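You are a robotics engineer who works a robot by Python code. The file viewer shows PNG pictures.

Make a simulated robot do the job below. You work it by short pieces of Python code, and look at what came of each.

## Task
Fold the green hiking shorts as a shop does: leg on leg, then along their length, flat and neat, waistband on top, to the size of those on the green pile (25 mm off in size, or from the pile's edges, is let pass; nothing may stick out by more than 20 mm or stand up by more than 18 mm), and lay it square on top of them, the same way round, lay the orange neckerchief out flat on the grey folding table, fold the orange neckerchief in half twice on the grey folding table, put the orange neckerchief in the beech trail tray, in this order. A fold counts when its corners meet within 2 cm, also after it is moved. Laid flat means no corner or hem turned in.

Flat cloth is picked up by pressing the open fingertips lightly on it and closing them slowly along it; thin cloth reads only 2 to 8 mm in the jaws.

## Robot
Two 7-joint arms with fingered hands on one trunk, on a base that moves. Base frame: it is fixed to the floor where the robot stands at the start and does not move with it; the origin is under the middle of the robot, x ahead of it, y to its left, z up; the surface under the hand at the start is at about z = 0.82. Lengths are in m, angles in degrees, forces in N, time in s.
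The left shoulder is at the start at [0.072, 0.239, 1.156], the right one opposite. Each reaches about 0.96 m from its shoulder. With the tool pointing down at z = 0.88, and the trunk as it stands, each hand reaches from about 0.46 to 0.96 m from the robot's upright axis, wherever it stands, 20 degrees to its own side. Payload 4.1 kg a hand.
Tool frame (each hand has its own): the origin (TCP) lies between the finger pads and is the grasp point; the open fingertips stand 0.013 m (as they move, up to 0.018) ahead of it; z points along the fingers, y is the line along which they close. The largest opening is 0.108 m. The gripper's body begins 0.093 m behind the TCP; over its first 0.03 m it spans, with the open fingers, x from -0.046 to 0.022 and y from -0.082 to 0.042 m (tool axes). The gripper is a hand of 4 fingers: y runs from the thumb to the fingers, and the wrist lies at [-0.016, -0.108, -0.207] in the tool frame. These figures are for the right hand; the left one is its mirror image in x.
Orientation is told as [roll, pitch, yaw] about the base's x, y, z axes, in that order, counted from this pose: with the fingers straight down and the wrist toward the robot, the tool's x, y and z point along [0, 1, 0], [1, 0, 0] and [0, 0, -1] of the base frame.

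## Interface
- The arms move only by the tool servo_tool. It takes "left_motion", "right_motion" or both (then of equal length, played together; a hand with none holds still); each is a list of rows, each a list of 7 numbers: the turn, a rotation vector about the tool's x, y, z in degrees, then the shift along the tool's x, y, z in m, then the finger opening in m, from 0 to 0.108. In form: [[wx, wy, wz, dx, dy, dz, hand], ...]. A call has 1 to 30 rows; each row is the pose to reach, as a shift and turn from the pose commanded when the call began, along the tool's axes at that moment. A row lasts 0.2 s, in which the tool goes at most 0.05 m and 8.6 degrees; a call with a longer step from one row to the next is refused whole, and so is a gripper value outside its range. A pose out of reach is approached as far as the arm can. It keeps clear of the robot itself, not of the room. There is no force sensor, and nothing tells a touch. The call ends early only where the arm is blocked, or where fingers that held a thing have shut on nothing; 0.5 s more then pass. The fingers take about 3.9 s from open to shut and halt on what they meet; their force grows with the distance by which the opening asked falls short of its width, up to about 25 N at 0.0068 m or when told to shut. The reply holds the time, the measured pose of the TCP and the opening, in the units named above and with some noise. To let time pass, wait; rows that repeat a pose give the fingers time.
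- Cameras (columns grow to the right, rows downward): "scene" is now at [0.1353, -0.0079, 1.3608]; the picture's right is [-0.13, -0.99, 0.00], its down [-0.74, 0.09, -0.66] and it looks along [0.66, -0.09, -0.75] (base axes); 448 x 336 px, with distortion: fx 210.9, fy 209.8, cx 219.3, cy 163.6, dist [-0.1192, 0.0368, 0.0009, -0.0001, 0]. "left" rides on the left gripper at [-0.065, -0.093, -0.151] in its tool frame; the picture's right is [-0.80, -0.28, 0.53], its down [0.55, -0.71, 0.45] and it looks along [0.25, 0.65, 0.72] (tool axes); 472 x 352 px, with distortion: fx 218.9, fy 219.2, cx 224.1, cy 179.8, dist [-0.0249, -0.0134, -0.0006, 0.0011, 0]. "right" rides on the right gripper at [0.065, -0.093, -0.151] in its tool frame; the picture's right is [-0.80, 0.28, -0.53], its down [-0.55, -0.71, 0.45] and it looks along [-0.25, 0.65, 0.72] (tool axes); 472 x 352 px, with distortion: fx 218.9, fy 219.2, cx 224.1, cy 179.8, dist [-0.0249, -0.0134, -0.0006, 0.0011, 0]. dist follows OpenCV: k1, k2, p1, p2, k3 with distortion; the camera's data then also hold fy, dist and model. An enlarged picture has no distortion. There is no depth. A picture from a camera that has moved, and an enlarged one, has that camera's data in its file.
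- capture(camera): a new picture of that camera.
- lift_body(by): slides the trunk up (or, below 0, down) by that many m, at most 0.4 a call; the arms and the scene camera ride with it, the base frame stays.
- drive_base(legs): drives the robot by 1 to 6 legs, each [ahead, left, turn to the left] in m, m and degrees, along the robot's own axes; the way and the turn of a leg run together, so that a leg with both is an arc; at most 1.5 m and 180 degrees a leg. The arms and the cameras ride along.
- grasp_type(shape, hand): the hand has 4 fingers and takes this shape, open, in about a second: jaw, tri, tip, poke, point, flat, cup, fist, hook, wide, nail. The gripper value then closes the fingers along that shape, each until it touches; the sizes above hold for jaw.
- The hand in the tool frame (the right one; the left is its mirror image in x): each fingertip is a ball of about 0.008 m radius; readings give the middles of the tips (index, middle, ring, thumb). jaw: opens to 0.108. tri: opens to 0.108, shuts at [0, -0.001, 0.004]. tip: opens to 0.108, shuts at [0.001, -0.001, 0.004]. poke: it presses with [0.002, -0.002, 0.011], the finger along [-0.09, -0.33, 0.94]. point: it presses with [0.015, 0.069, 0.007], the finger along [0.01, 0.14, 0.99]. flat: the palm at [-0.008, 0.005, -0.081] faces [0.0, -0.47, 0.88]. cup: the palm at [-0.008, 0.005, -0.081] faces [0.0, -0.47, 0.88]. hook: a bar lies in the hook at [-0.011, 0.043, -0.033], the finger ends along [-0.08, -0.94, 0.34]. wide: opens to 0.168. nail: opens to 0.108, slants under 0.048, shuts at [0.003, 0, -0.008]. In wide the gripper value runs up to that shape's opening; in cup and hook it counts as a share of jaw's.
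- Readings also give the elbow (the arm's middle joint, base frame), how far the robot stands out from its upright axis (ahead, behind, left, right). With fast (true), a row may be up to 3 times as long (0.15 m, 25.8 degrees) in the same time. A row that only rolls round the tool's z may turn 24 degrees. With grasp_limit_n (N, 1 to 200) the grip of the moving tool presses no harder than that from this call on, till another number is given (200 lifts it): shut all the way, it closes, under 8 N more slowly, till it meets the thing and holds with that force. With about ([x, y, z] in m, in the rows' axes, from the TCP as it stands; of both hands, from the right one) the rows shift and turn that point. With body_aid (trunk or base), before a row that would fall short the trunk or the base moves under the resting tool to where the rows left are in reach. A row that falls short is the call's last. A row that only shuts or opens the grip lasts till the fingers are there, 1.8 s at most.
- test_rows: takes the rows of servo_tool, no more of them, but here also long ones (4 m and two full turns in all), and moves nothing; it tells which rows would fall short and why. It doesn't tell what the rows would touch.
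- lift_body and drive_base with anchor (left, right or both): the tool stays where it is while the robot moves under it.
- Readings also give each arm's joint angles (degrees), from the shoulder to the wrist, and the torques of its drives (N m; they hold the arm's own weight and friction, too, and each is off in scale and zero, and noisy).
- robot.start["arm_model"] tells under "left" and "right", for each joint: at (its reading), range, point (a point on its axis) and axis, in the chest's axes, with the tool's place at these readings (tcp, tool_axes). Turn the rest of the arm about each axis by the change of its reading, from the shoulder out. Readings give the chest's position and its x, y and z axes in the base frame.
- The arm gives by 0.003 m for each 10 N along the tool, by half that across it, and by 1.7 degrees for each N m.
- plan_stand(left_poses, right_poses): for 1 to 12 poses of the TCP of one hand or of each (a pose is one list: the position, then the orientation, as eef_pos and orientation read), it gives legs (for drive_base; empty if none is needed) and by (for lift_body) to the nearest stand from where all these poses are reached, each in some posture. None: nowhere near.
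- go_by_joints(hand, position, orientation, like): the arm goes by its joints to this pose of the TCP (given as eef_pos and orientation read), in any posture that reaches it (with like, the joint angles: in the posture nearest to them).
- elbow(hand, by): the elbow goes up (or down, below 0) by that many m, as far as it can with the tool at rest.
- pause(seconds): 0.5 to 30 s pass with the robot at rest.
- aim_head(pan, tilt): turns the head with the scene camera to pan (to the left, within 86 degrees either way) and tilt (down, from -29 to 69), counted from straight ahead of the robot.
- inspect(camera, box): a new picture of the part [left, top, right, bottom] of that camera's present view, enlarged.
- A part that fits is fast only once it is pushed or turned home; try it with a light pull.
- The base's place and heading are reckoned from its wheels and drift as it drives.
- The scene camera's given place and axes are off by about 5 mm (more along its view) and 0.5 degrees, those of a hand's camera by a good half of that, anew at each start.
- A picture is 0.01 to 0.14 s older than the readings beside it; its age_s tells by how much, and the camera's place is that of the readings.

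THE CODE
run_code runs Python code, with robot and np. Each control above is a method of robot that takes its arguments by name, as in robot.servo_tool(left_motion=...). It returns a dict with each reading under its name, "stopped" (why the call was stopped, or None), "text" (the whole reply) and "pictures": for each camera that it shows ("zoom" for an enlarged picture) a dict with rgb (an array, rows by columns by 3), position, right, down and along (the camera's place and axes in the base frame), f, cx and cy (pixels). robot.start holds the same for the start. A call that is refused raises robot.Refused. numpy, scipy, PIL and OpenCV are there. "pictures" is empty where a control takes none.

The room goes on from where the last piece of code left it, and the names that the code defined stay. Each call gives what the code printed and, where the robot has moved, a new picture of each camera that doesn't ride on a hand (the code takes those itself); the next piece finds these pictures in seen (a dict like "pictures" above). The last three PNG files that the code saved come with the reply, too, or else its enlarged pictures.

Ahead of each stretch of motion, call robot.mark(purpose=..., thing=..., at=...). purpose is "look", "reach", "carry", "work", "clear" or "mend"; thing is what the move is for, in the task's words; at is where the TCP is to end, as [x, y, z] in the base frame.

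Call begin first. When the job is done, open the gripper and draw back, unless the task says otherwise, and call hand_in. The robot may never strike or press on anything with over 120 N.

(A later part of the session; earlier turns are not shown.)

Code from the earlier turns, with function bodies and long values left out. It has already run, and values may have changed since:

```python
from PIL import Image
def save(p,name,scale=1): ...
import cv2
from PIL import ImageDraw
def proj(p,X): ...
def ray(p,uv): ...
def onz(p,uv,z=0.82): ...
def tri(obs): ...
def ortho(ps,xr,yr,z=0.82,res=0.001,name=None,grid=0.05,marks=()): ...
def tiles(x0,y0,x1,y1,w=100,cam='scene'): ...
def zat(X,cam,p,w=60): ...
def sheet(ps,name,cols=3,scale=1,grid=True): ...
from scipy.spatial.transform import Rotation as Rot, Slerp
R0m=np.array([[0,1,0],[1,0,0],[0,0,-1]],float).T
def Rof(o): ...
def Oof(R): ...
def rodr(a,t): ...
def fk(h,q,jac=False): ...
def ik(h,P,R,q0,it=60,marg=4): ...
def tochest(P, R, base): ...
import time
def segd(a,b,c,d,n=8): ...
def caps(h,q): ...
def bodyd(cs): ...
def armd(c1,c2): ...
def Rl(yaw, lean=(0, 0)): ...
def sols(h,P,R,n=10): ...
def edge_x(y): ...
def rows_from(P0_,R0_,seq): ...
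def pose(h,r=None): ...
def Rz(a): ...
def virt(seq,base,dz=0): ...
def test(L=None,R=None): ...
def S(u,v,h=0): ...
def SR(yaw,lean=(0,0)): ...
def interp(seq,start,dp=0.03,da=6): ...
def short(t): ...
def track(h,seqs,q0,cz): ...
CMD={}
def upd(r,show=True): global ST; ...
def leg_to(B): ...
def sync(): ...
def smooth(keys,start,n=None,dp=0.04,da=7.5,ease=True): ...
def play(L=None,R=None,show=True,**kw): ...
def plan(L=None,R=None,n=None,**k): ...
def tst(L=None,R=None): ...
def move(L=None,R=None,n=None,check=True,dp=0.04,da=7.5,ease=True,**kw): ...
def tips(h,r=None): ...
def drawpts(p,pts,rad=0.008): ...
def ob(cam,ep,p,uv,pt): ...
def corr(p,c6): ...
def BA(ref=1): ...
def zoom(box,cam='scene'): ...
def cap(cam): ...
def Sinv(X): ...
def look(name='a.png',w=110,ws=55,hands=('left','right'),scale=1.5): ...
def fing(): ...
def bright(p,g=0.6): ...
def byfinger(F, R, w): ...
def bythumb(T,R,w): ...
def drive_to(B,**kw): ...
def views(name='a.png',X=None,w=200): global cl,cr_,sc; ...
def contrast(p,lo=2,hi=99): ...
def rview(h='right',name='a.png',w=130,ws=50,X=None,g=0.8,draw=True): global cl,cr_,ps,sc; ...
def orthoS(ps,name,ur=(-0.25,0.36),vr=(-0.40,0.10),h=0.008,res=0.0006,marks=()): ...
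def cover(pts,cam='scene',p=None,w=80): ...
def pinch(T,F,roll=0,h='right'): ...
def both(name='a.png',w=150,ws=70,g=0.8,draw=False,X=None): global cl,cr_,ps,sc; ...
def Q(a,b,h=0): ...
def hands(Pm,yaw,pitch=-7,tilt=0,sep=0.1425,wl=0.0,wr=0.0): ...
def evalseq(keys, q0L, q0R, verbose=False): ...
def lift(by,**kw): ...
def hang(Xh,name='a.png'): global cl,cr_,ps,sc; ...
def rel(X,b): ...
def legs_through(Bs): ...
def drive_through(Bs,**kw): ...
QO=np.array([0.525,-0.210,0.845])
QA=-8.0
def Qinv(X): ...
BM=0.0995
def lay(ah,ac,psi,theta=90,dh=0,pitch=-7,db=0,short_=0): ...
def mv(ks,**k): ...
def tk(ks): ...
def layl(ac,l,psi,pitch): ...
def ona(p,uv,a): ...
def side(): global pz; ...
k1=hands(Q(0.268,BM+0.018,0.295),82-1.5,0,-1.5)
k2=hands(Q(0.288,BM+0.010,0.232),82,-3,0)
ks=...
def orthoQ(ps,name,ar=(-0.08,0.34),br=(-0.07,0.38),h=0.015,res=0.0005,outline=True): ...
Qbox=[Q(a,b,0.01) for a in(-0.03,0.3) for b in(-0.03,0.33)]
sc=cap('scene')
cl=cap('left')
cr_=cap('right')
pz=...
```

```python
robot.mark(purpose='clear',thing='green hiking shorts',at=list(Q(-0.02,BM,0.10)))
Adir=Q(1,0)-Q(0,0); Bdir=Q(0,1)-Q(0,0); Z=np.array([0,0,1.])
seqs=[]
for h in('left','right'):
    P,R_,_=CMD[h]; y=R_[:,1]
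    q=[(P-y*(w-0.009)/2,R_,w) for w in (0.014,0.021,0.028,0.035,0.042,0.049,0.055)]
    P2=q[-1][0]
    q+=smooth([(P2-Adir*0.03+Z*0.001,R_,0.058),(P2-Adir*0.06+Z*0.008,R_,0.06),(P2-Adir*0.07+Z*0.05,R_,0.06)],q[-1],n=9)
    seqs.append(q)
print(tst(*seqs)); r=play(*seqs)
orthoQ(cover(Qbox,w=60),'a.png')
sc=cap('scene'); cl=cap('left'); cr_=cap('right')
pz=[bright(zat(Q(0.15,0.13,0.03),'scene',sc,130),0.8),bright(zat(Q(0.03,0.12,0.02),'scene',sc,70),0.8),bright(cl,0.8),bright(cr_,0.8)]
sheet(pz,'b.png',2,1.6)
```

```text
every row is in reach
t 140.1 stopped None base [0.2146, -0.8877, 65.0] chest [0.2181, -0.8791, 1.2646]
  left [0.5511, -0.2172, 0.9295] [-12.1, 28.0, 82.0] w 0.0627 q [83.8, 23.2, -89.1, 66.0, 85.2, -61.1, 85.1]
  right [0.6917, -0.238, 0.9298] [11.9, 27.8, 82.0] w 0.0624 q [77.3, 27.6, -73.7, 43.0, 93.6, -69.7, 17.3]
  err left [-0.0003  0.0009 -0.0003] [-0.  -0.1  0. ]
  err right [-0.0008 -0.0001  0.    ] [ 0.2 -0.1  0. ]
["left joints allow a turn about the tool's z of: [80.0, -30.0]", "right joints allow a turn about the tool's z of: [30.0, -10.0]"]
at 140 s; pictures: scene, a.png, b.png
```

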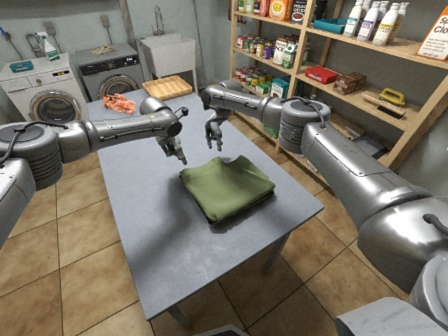

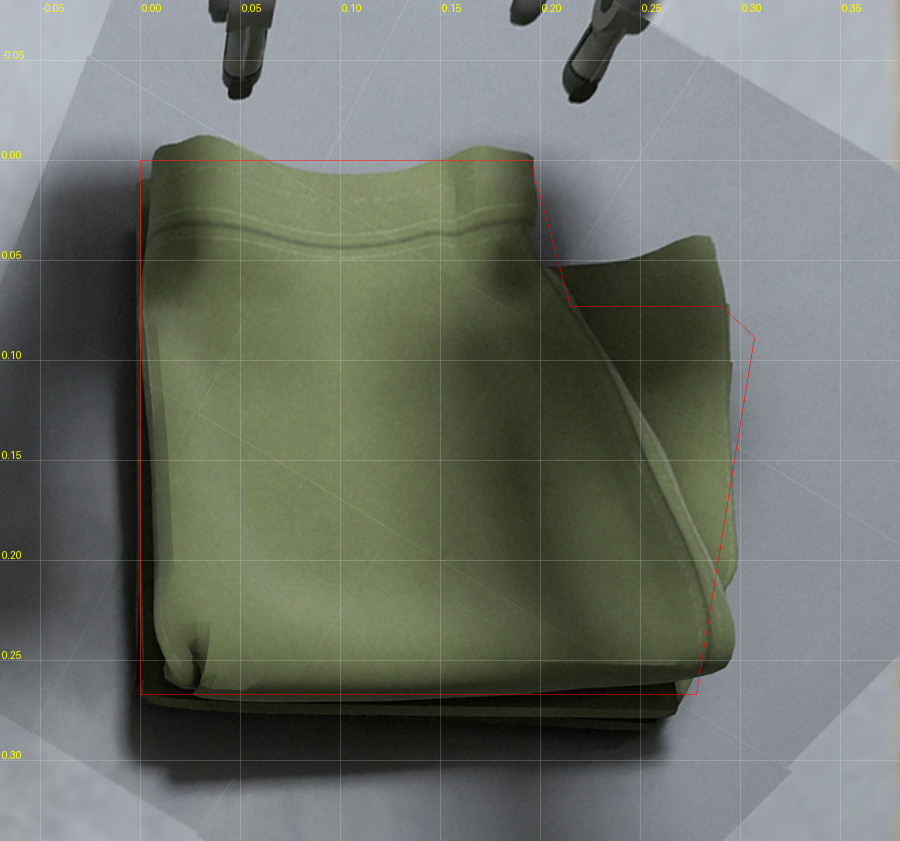

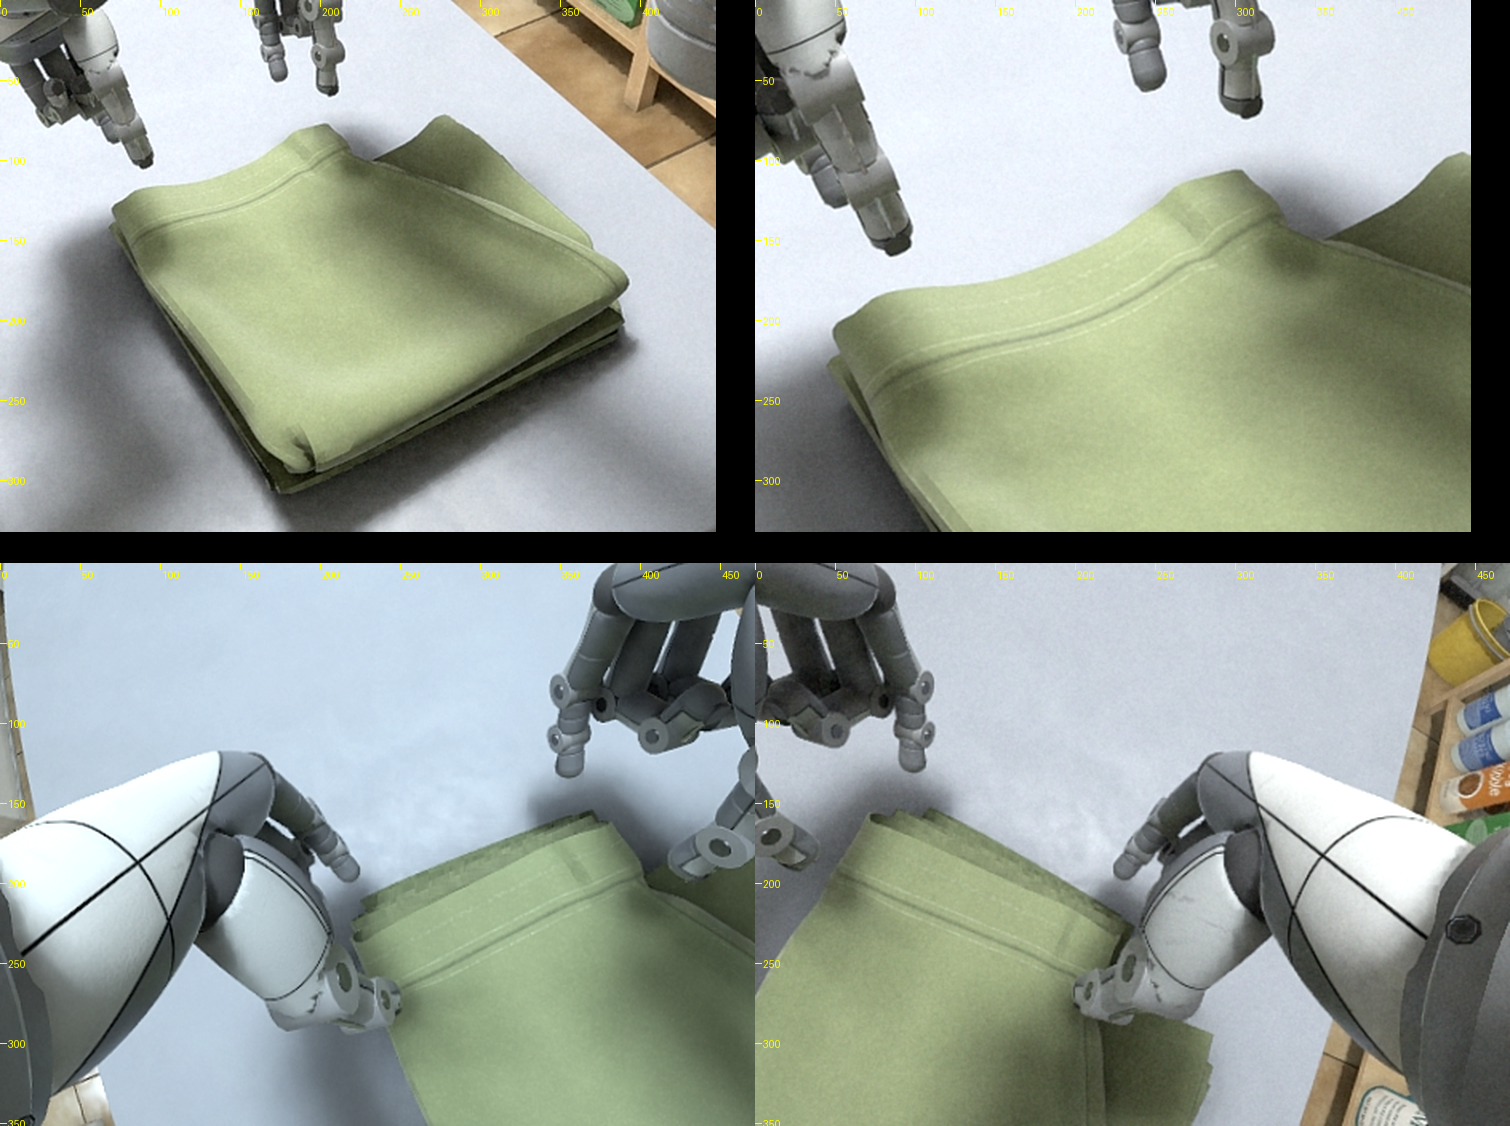

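```python
pts=[Q(0.02,0.02,0.025),Q(0.02,0.18,0.025),Q(0.08,0.27,0.02)]
pz=[bright(zat(X,c,p,w),0.9) for X in pts for c,p,w in(('scene',sc,36),('left',cl,80),('right',cr_,80))]
sheet(pz,'a.png',3,1.15)
```

```text
at 140 s; pictures: a.png
```

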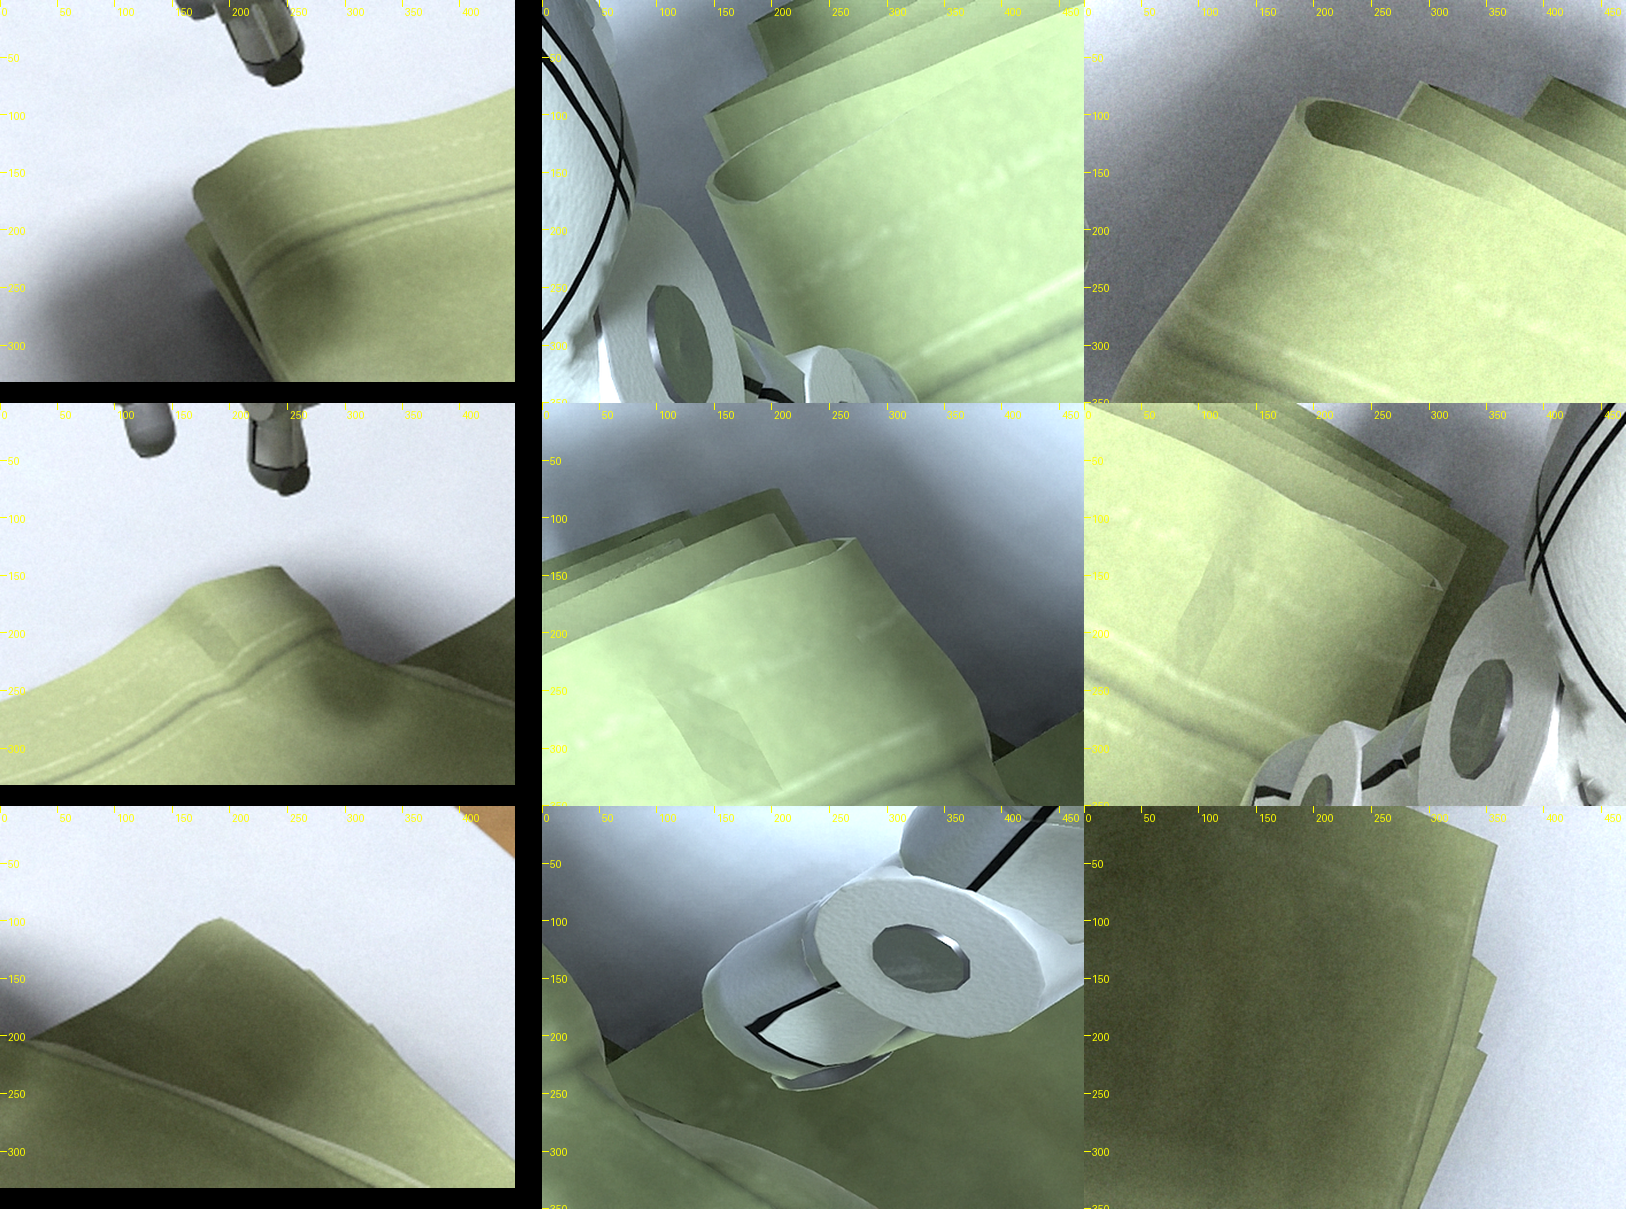

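```python
for n,o in (('band side',[(pz[3],(243,143)),(pz[4],(272,117)),(pz[5],(311,163))]),('band loop',[(pz[0],(168,162)),(pz[1],(143,163)),(pz[2],(187,90))]),('hem side',[(pz[6],(206,105)),(pz[8],(360,34))])):
    X,e=tri(o); print(n,Qinv(X),e)
from scipy import ndimage as ndi
def tilesavg(pts,cam,w,n=3):
    p=cap(cam); uv=proj(p,np.array(pts)); H,W=p['rgb'].shape[:2]; h=int(w*0.75)
    x0,y0=np.clip(uv.min(0),0,[W-w,H-h]); x1,y1=np.clip(uv.max(0),0,[W,H]); x1=max(x1,x0+w); y1=max(y1,y0+h)
    nx=int(np.ceil((x1-x0-w)/(w*0.8)))+1; ny=int(np.ceil((y1-y0-h)/(h*0.8)))+1; out=[]
    for y in np.linspace(y0,y1-h,ny):
        for x in np.linspace(x0,x1-w,nx):
            zs=[zoom([int(x),int(y),int(x)+w,int(y)+h],cam) for _ in range(n)]
            q=dict(zs[0]); a=np.mean([z_['rgb'].astype(np.float32) for z_ in zs],0); q['rgb']=a.astype(np.uint8)
            q['g']=np.log(a.sum(-1)+10); q['m']=((a[...,1]>a[...,2]*1.18)&(a[...,1]>a[...,0]*0.98)).astype(np.float32); out.append(q)
    return out
def warp(ts,X):
    g=np.zeros(X.shape[:2],np.float32); m=np.zeros_like(g); best=np.full(g.shape,-1.)
    for p in ts:
        uv=proj(p,X).astype(np.float32); hh,w=p['g'].shape
        d=np.minimum(np.minimum(uv[...,0],w-1-uv[...,0]),np.minimum(uv[...,1],hh-1-uv[...,1]))
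        s=(d>0)&(d>best)
        if not s.any(): continue
        mi=cv2.remap(p['m'],uv[...,0],uv[...,1],cv2.INTER_LINEAR); gi=cv2.remap(ndi.gaussian_filter(p['g'],0.8),uv[...,0],uv[...,1],cv2.INTER_LINEAR)
        ok=(d>0)*mi; hp=gi-ndi.gaussian_filter(gi*ok,6)/(ndi.gaussian_filter(ok,6)+1e-4)
        g[s]=hp[s]; m[s]=mi[s]; best[s]=d[s]
    g=ndi.gaussian_filter(np.clip(g,-0.04,0.04)*(m>0.9),1.0)
    return g,(m>0.9).astype(np.float32)
def heightmap(views_,name,hs=np.arange(-0.006,0.062,0.002),win=9):
    As=np.arange(-0.03,0.30,0.001); bs=np.arange(-0.03,0.33,0.001); A,B=np.meshgrid(As,bs,indexing='ij'); vol=[]
    for h in hs:
        X=np.stack([B,-A,np.full_like(A,h)],-1)@Rz(QA).T+QO; W=[warp(ts,X) for ts in views_]; s=0; c=1e-3
        for i in range(len(W)):
            for j in range(i):
                m=W[i][1]*W[j][1]; G=lambda x: ndi.gaussian_filter(x*m,win); mm=G(1.0)
                s=s+(mm>0.35)*G(W[i][0]*W[j][0])/np.sqrt(G(W[i][0]**2)*G(W[j][0]**2)+1e-12); c=c+(mm>0.35)
        vol.append(s/np.maximum(c,1))
    vol=ndi.gaussian_filter1d(np.array(vol),0.8,axis=0); Hm=hs[vol.argmax(0)]; cf=vol.max(0)
    col=cv2.applyColorMap(np.clip((Hm+0.005)/0.06*255,0,255).astype(np.uint8),cv2.COLORMAP_JET)[...,::-1].copy(); col[cf<0.3]=60
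    im=Image.fromarray(col).resize((1080,990),Image.NEAREST); d=ImageDraw.Draw(im)
    for i in range(10,330,15):
        for j in range(10,360,15):
            if cf[i,j]>=0.3: d.text((j*3-6,i*3-5),'%d'%round(Hm[i,j]*1000),fill=(0,0,0))
    d.line([((b+0.03)*3000,(a+0.03)*3000) for a,b in [(0,0),(0.267,0),(0.267,0.278),(0.089,0.307),(0.073,0.291),(0.073,0.215),(0,0.195),(0,0)]],fill=(255,255,255))
    im.save(name); return Hm,cf
t=time.time()
V=[tilesavg(Qbox,'scene',70),tilesavg(Qbox,'left',150,2),tilesavg(Qbox,'right',150,2)]; print([len(v) for v in V],time.time()-t)
Hm,cf=heightmap(V,'a.png'); print(time.time()-t)
```

```text
band side [0.0123 0.1893 0.0289] [array([ 2.6, -0.8]), array([-2.1, -2.6]), array([-4.7, -0.6])]
band loop [0.0099 0.0048 0.0297] [array([2.8, 0.7]), array([-2.3,  0.1]), array([-1.2, -2.6])]
hem side [0.0462 0.2862 0.017 ] [array([ 1.5, -1.2]), array([-3., -2.])]
[6, 9, 12] 18.094269275665283
31.766223907470703
at 140 s; pictures: a.png
```

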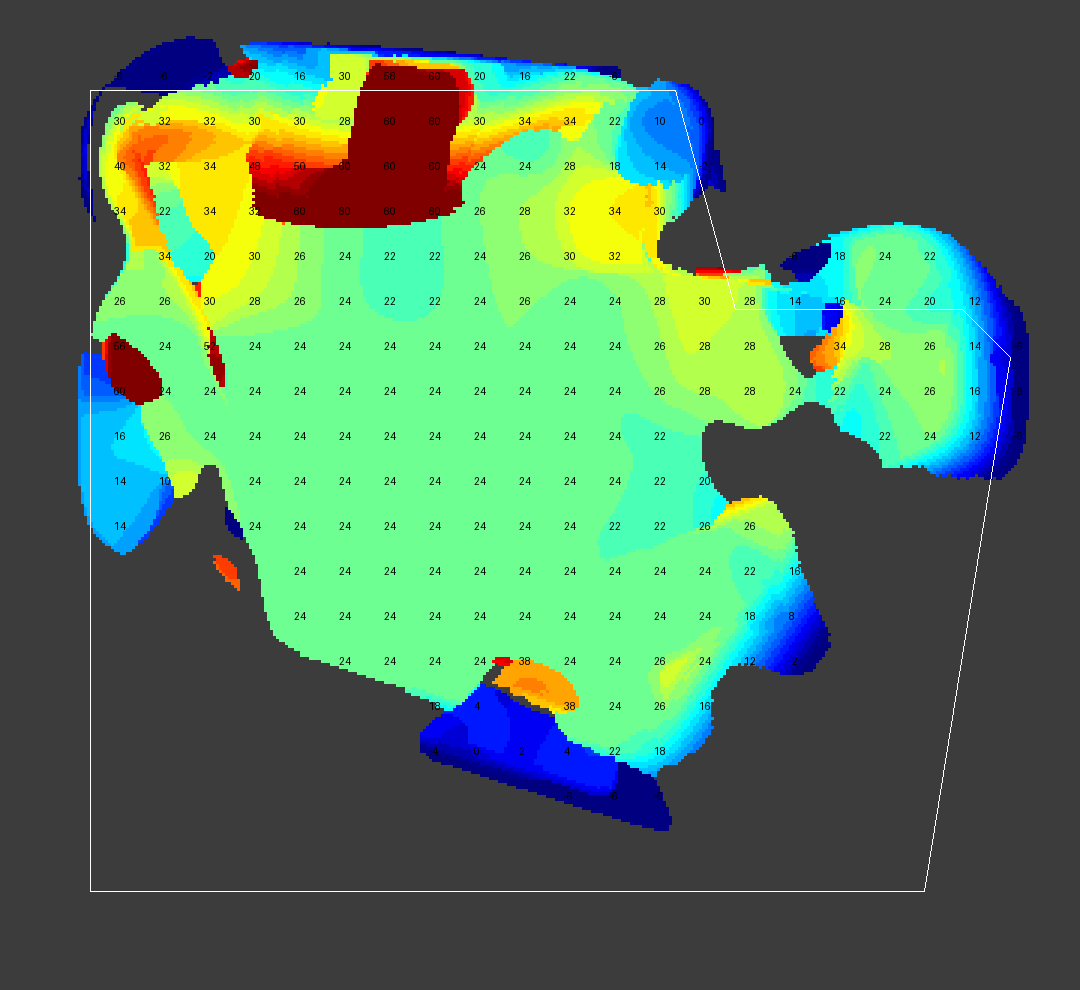

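```python
robot.mark(purpose='reach',thing='green hiking shorts',at=list(Q(0.25,0.26,0.04)))
def QR(yaw=0,pitch=0,roll=0):
    return Rz(82+yaw)@Rot.from_euler('y',-pitch,degrees=True).as_matrix()@Rot.from_euler('x',roll,degrees=True).as_matrix()@R0m
Lk=[(Q(0.12,0.03,0.11),QR(0,-15,-12),0.045),(Q(0.245,0.05,0.10),QR(0,0,-12),0.03)]
Rk=[(Q(0.12,0.23,0.11),QR(0,-12,14),0.045),(Q(0.245,0.27,0.10),QR(0,0,14),0.03)]
r=move(Lk,Rk)
sc=cap('scene'); cl=cap('left'); cr_=cap('right'); sheet([bright(cl,0.8),bright(cr_,0.8)],'b.png',2,1.7)
V2=[tilesavg(Qbox,'left',150,2),tilesavg(Qbox,'right',150,2)]
Hm,cf=heightmap([V[0]]+V2,'a.png')
```

```text
t 142.9 stopped None base [0.2146, -0.8877, 65.0] chest [0.2185, -0.8816, 1.2654]
  left [0.5402, -0.46, 0.9444] [-11.9, 0.1, 82.2] w 0.0261 q [88.0, 19.1, -102.1, 117.8, 41.5, -87.8, 148.4]
  right [0.7577, -0.4906, 0.9452] [14.2, -0.1, 82.1] w 0.032 q [47.2, 83.4, -71.0, 119.5, 57.7, -29.6, 50.4]
  err left [-0.0002 -0.0004 -0.0006] [-0.1  0.1  0.2]
  err right [-0.0006 -0.0004  0.0002] [0.1 0.2 0.1]
["left joints allow a turn about the tool's z of: [330.0, -40.0]", "right joints allow a turn about the tool's z of: [130.0, -10.0]"]
at 143 s; pictures: scene, b.png, a.png
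```

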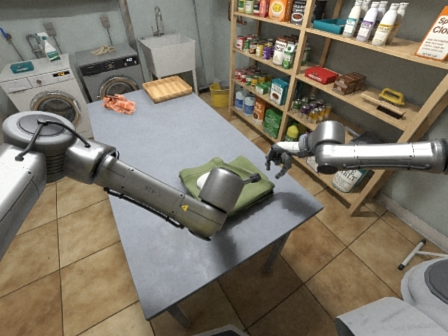

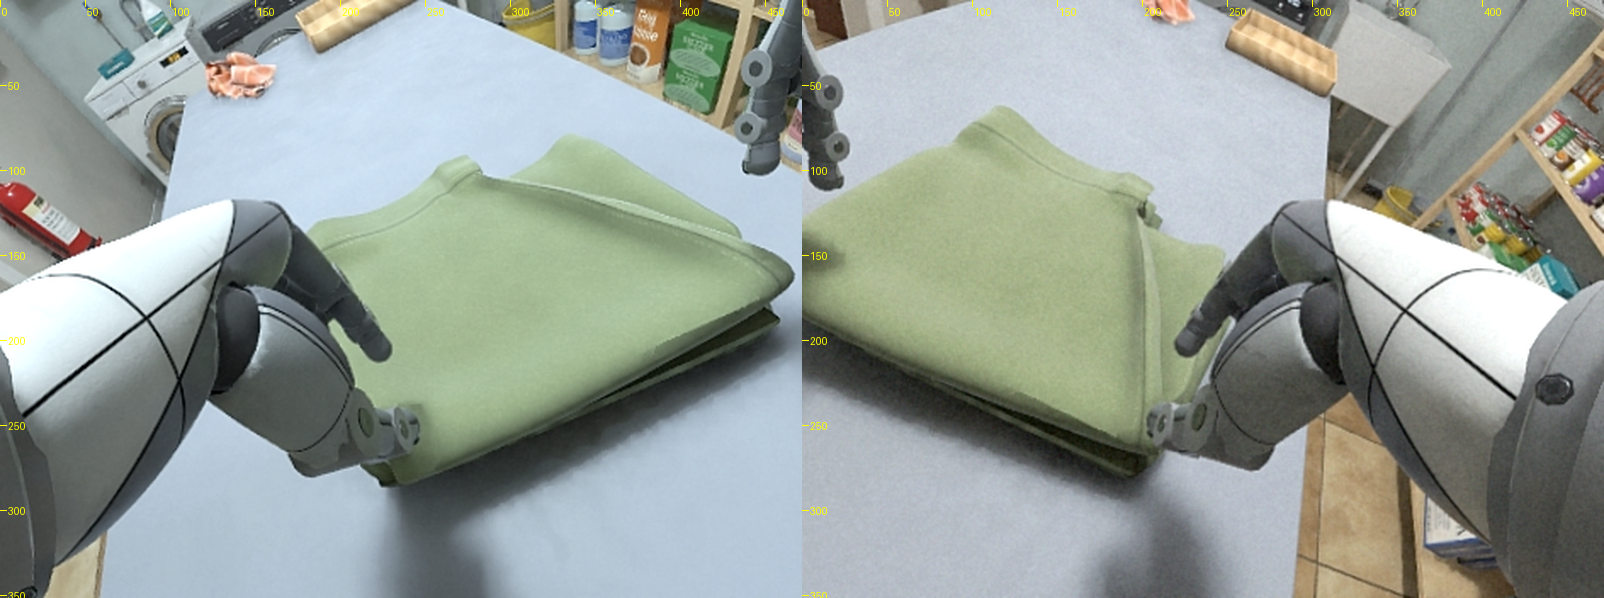

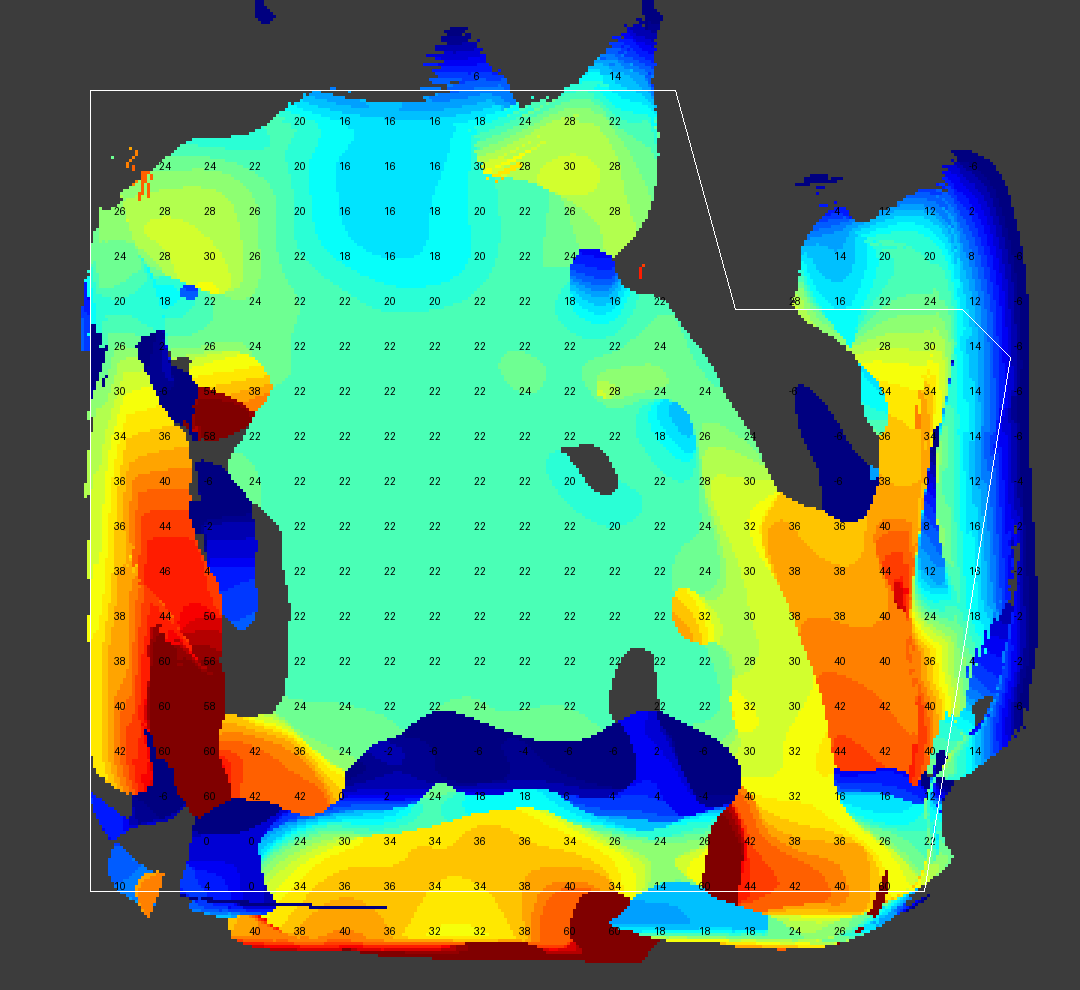

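```python
def prep(ts):
    for p in ts:
        if 'hp' in p: continue
        d=np.linalg.norm(Q(0.14,0.14,0.02)-p['position'])
        # pixel size on the cloth near the tile's middle
        c=onz(p,(p['g'].shape[1]/2,p['g'].shape[0]/2),0.865); px=((c-p['position'])@p['along'])/p['f']
        m=ndi.binary_erosion(ndi.binary_opening(ndi.gaussian_filter(p['m'],1.5)>0.5),iterations=2).astype(np.float32)
        s1=max(0.0006/px,0.7); s2=0.0022/px
        hp=ndi.gaussian_filter(p['g'],s1)-ndi.gaussian_filter(p['g'],s2)
        sd=np.sqrt(ndi.gaussian_filter(hp**2,0.003/px))+1e-4
        p['hp']=(hp/sd).astype(np.float32); p['m2']=m
def warp2(ts,X):
    g=np.zeros(X.shape[:2],np.float32); m=np.zeros_like(g); best=np.full(g.shape,0.)
    for p in ts:
        uv=proj(p,X).astype(np.float32); hh,w=p['g'].shape
        d=np.minimum(np.minimum(uv[...,0],w-1-uv[...,0]),np.minimum(uv[...,1],hh-1-uv[...,1])); s=(d>best)
        if not s.any(): continue
        g[s]=cv2.remap(p['hp'],uv[...,0],uv[...,1],cv2.INTER_LINEAR)[s]; m[s]=cv2.remap(p['m2'],uv[...,0],uv[...,1],cv2.INTER_LINEAR)[s]; best[s]=d[s]
    return g,(m>0.9).astype(np.float32)
def heightmap(views_,name,hs=np.arange(-0.004,0.058,0.001),win=7,thr=0.25):
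    for v in views_: prep(v)
    As=np.arange(-0.03,0.30,0.001); bs=np.arange(-0.03,0.33,0.001); A,B=np.meshgrid(As,bs,indexing='ij'); vol=[]
    Gs=lambda x: cv2.GaussianBlur(x,(0,0),win)
    for h in hs:
        X=np.stack([B,-A,np.full_like(A,h)],-1)@Rz(QA).T+QO; W=[warp2(ts,X) for ts in views_]; s=0; c=0
        for i in range(len(W)):
            for j in range(i):
                m=W[i][1]*W[j][1]; s=s+Gs(W[i][0]*W[j][0]*m); c=c+Gs(m)
        vol.append(s/np.sqrt(c+0.3))
    vol=ndi.gaussian_filter1d(np.array(vol),0.8,axis=0); Hm=hs[vol.argmax(0)]; cf=vol.max(0)
    col=cv2.applyColorMap(np.clip((Hm+0.005)/0.06*255,0,255).astype(np.uint8),cv2.COLORMAP_JET)[...,::-1].copy(); col[cf<thr]=60
    im=Image.fromarray(col).resize((1080,990),Image.NEAREST); d=ImageDraw.Draw(im)
    for i in range(10,330,12):
        for j in range(10,360,12):
            if cf[i,j]>=thr: d.text((j*3-6,i*3-5),'%d'%round(Hm[i,j]*1000),fill=(0,0,0))
    for a in np.arange(0,0.3,0.05): d.text((2,(a+0.03)*3000-5),'%.2f'%a,fill=(255,255,255))
    for b in np.arange(0,0.33,0.05): d.text(((b+0.03)*3000-10,2),'%.2f'%b,fill=(255,255,255))
    d.line([((b+0.03)*3000,(a+0.03)*3000) for a,b in [(0,0),(0.267,0),(0.267,0.278),(0.089,0.307),(0.073,0.291),(0.073,0.215),(0,0.195),(0,0)]],fill=(255,255,255))
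    im.save(name); return Hm,cf
t=time.time(); Hm,cf=heightmap(V+V2,'a.png'); print(time.time()-t)
sheet([bright(zat(Q(0.26,0.25,0.02),'left',cl,110),0.7),bright(zat(Q(0.26,0.24,0.02),'right',cr_,110),0.7),bright(zat(Q(0.24,0.02,0.02),'right',cr_,110),0.7),bright(zat(Q(0.12,0.27,0.02),'right',cr_,110),0.7)],'b.png',2,1.5)
```

```text
10.54887080192566
at 143 s; pictures: a.png, b.png
```

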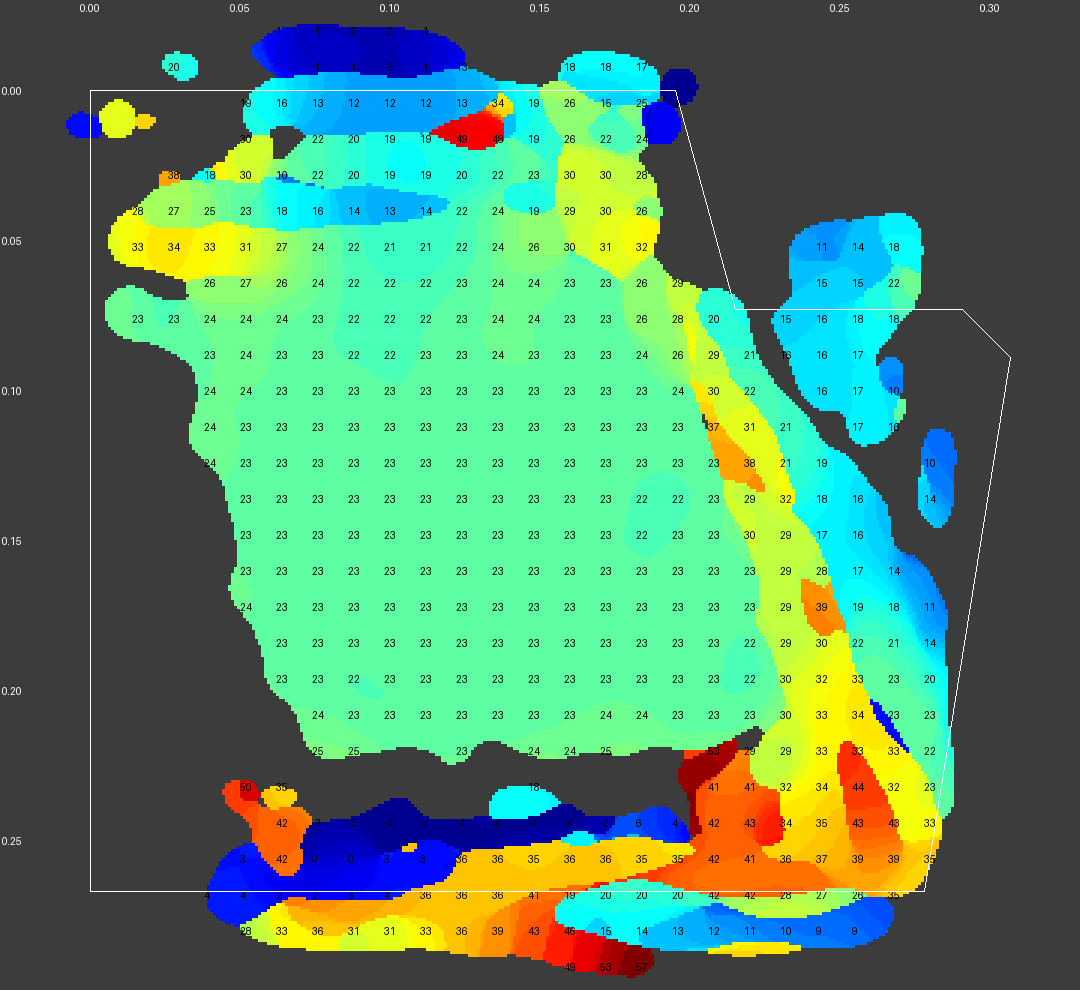

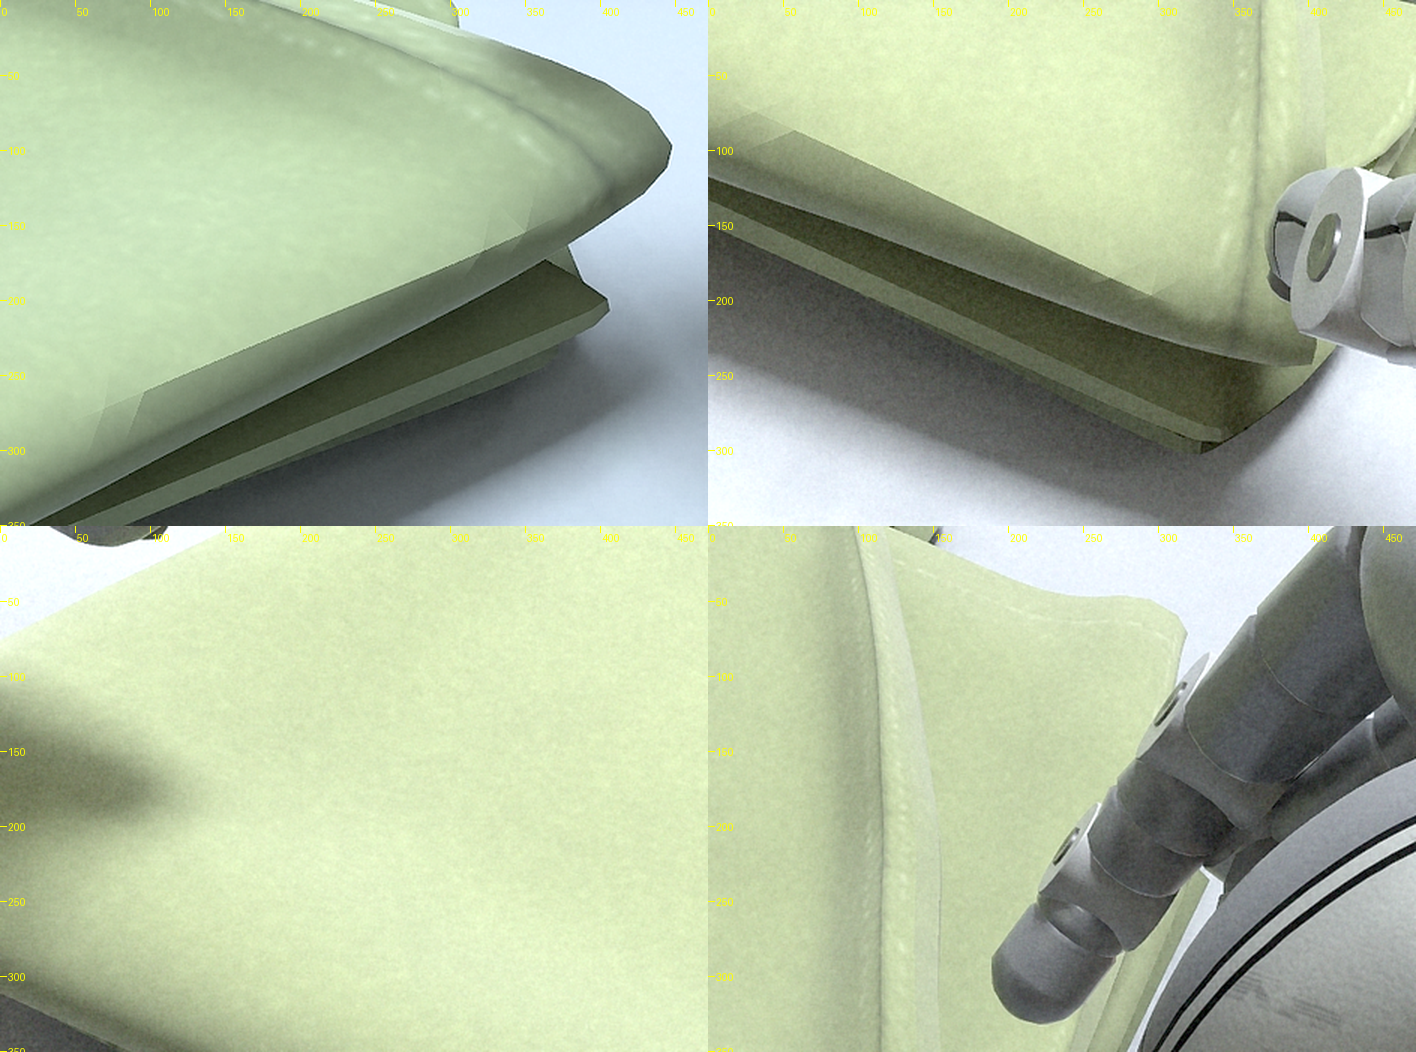

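```python
robot.mark(purpose='work',thing='green hiking shorts',at=list(Q(0.25,0.255,0.018)))
for h in('left','right'):
    upd(robot.grasp_type(shape='jaw',hand=h),False); CMD[h]=(CMD[h][0],CMD[h][1],0.108)
def pat(h,a,b,hh):
    sx=1 if h=='right' else -1; R=QR(0,0,5*sx)
    return (Q(a,b,hh)-R@np.array([-0.01*sx,0.0615,0.003]),R,0.108)
r=move([pat('left',0.248,0.04,0.06),pat('left',0.248,0.04,0.018)],[pat('right',0.250,0.252,0.06),pat('right',0.250,0.252,0.018)],n=9); fing()
views(X=Q(0.2,0.15,0.02),w=130)
```

```text
t 147.4 stopped None base [0.2146, -0.8878, 65.0] chest [0.2171, -0.8847, 1.2657]
  left [0.5308, -0.5246, 0.8707] [-5.0, -0.8, 81.7] w 0.1049 q [84.5, 7.5, -108.1, 112.9, 43.1, -92.9, 152.3]
  right [0.7204, -0.5526, 0.8708] [4.9, -0.8, 81.9] w 0.1036 q [29.8, 80.0, -68.4, 125.4, 21.6, -36.5, 68.5]
  err left [-0.0003 -0.0012  0.0038] [ 0.8 -0.1 -0.3]
  err right [-0.0012 -0.0004  0.0039] [ 0.8 -0.2 -0.1]
["left joints allow a turn about the tool's z of: [250.0, -40.0]", "right joints allow a turn about the tool's z of: [50.0, -30.0]"]
left 0.1049 [[-0.008, 0.0607, 0.0039], [0.0087, 0.063, 0.004], [0.0273, 0.0633, 0.0001], [0.0075, -0.0606, 0.0022]] tipz [0.8684 0.8668 0.8691 0.867 ] tq [16.92, 4.27, 5.48, 1.86, 0.27, 0.45, 0.07]
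right 0.1036 [[0.0081, 0.0606, 0.0034], [-0.009, 0.0608, 0.0039], [-0.0284, 0.0625, -0.0003], [-0.0067, -0.0608, 0.0026]] tipz [0.869  0.867  0.8695 0.8668] tq [6.68, 15.54, 3.83, 0.22, -0.16, 0.21, 0.23]
at 147 s; pictures: scene, a.png
```

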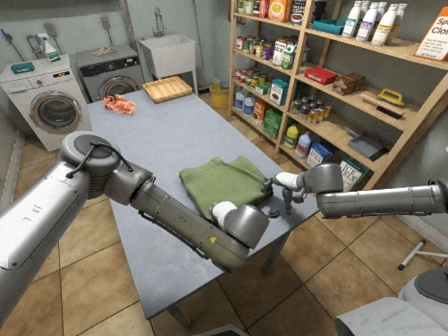

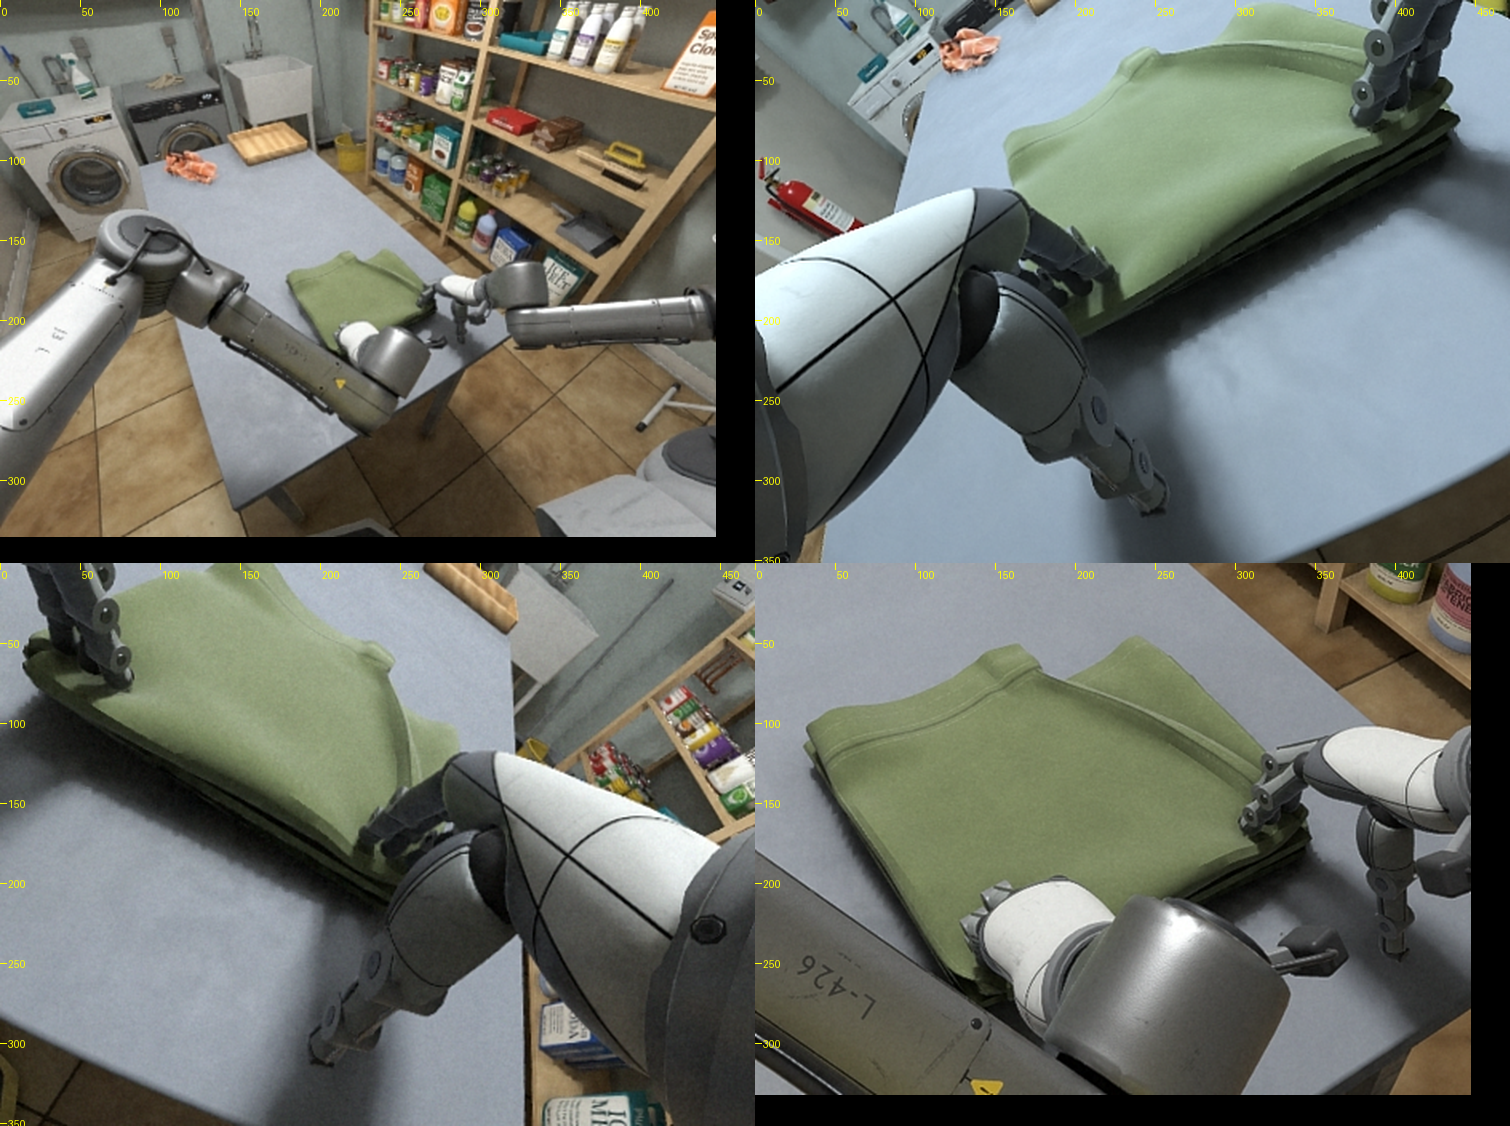

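```python
r=move([pat('left',0.245,0.045,0.09)],[pat('right',0.245,0.245,0.09)],n=4)
sc=cap('scene'); cl=cap('left'); cr_=cap('right')
V3=[tilesavg(Qbox,'scene',70),tilesavg(Qbox,'left',130,2),tilesavg(Qbox,'right',130,2)]
Hm,cf=heightmap(V3,'a.png')
sheet([bright(zat(Q(0.25,0.22,0.02),'left',cl,150),0.7),bright(zat(Q(0.25,0.05,0.02),'right',cr_,150),0.7),bright(cl,0.8),bright(cr_,0.8)],'b.png',2,1.5)
```

```text
t 149.4 stopped None base [0.2146, -0.8877, 65.0] chest [0.2185, -0.8823, 1.265]
  left [0.5359, -0.5199, 0.9377] [-4.9, 0.2, 81.8] w 0.1049 q [89.9, 11.0, -100.7, 118.2, 50.0, -95.6, 150.0]
  right [0.7142, -0.5454, 0.9387] [5.2, 0.0, 81.9] w 0.104 q [37.7, 85.7, -68.0, 132.9, 32.7, -41.0, 66.4]
  err left [-0.0006  0.0012 -0.0012] [-0.2  0.1 -0.2]
  err right [-0.0012  0.0009 -0.0002] [ 0.   0.2 -0.1]
["left joints allow a turn about the tool's z of: [230.0, -30.0]", "right joints allow a turn about the tool's z of: [50.0, -20.0]"]
at 149 s; pictures: scene, a.png, b.png
```

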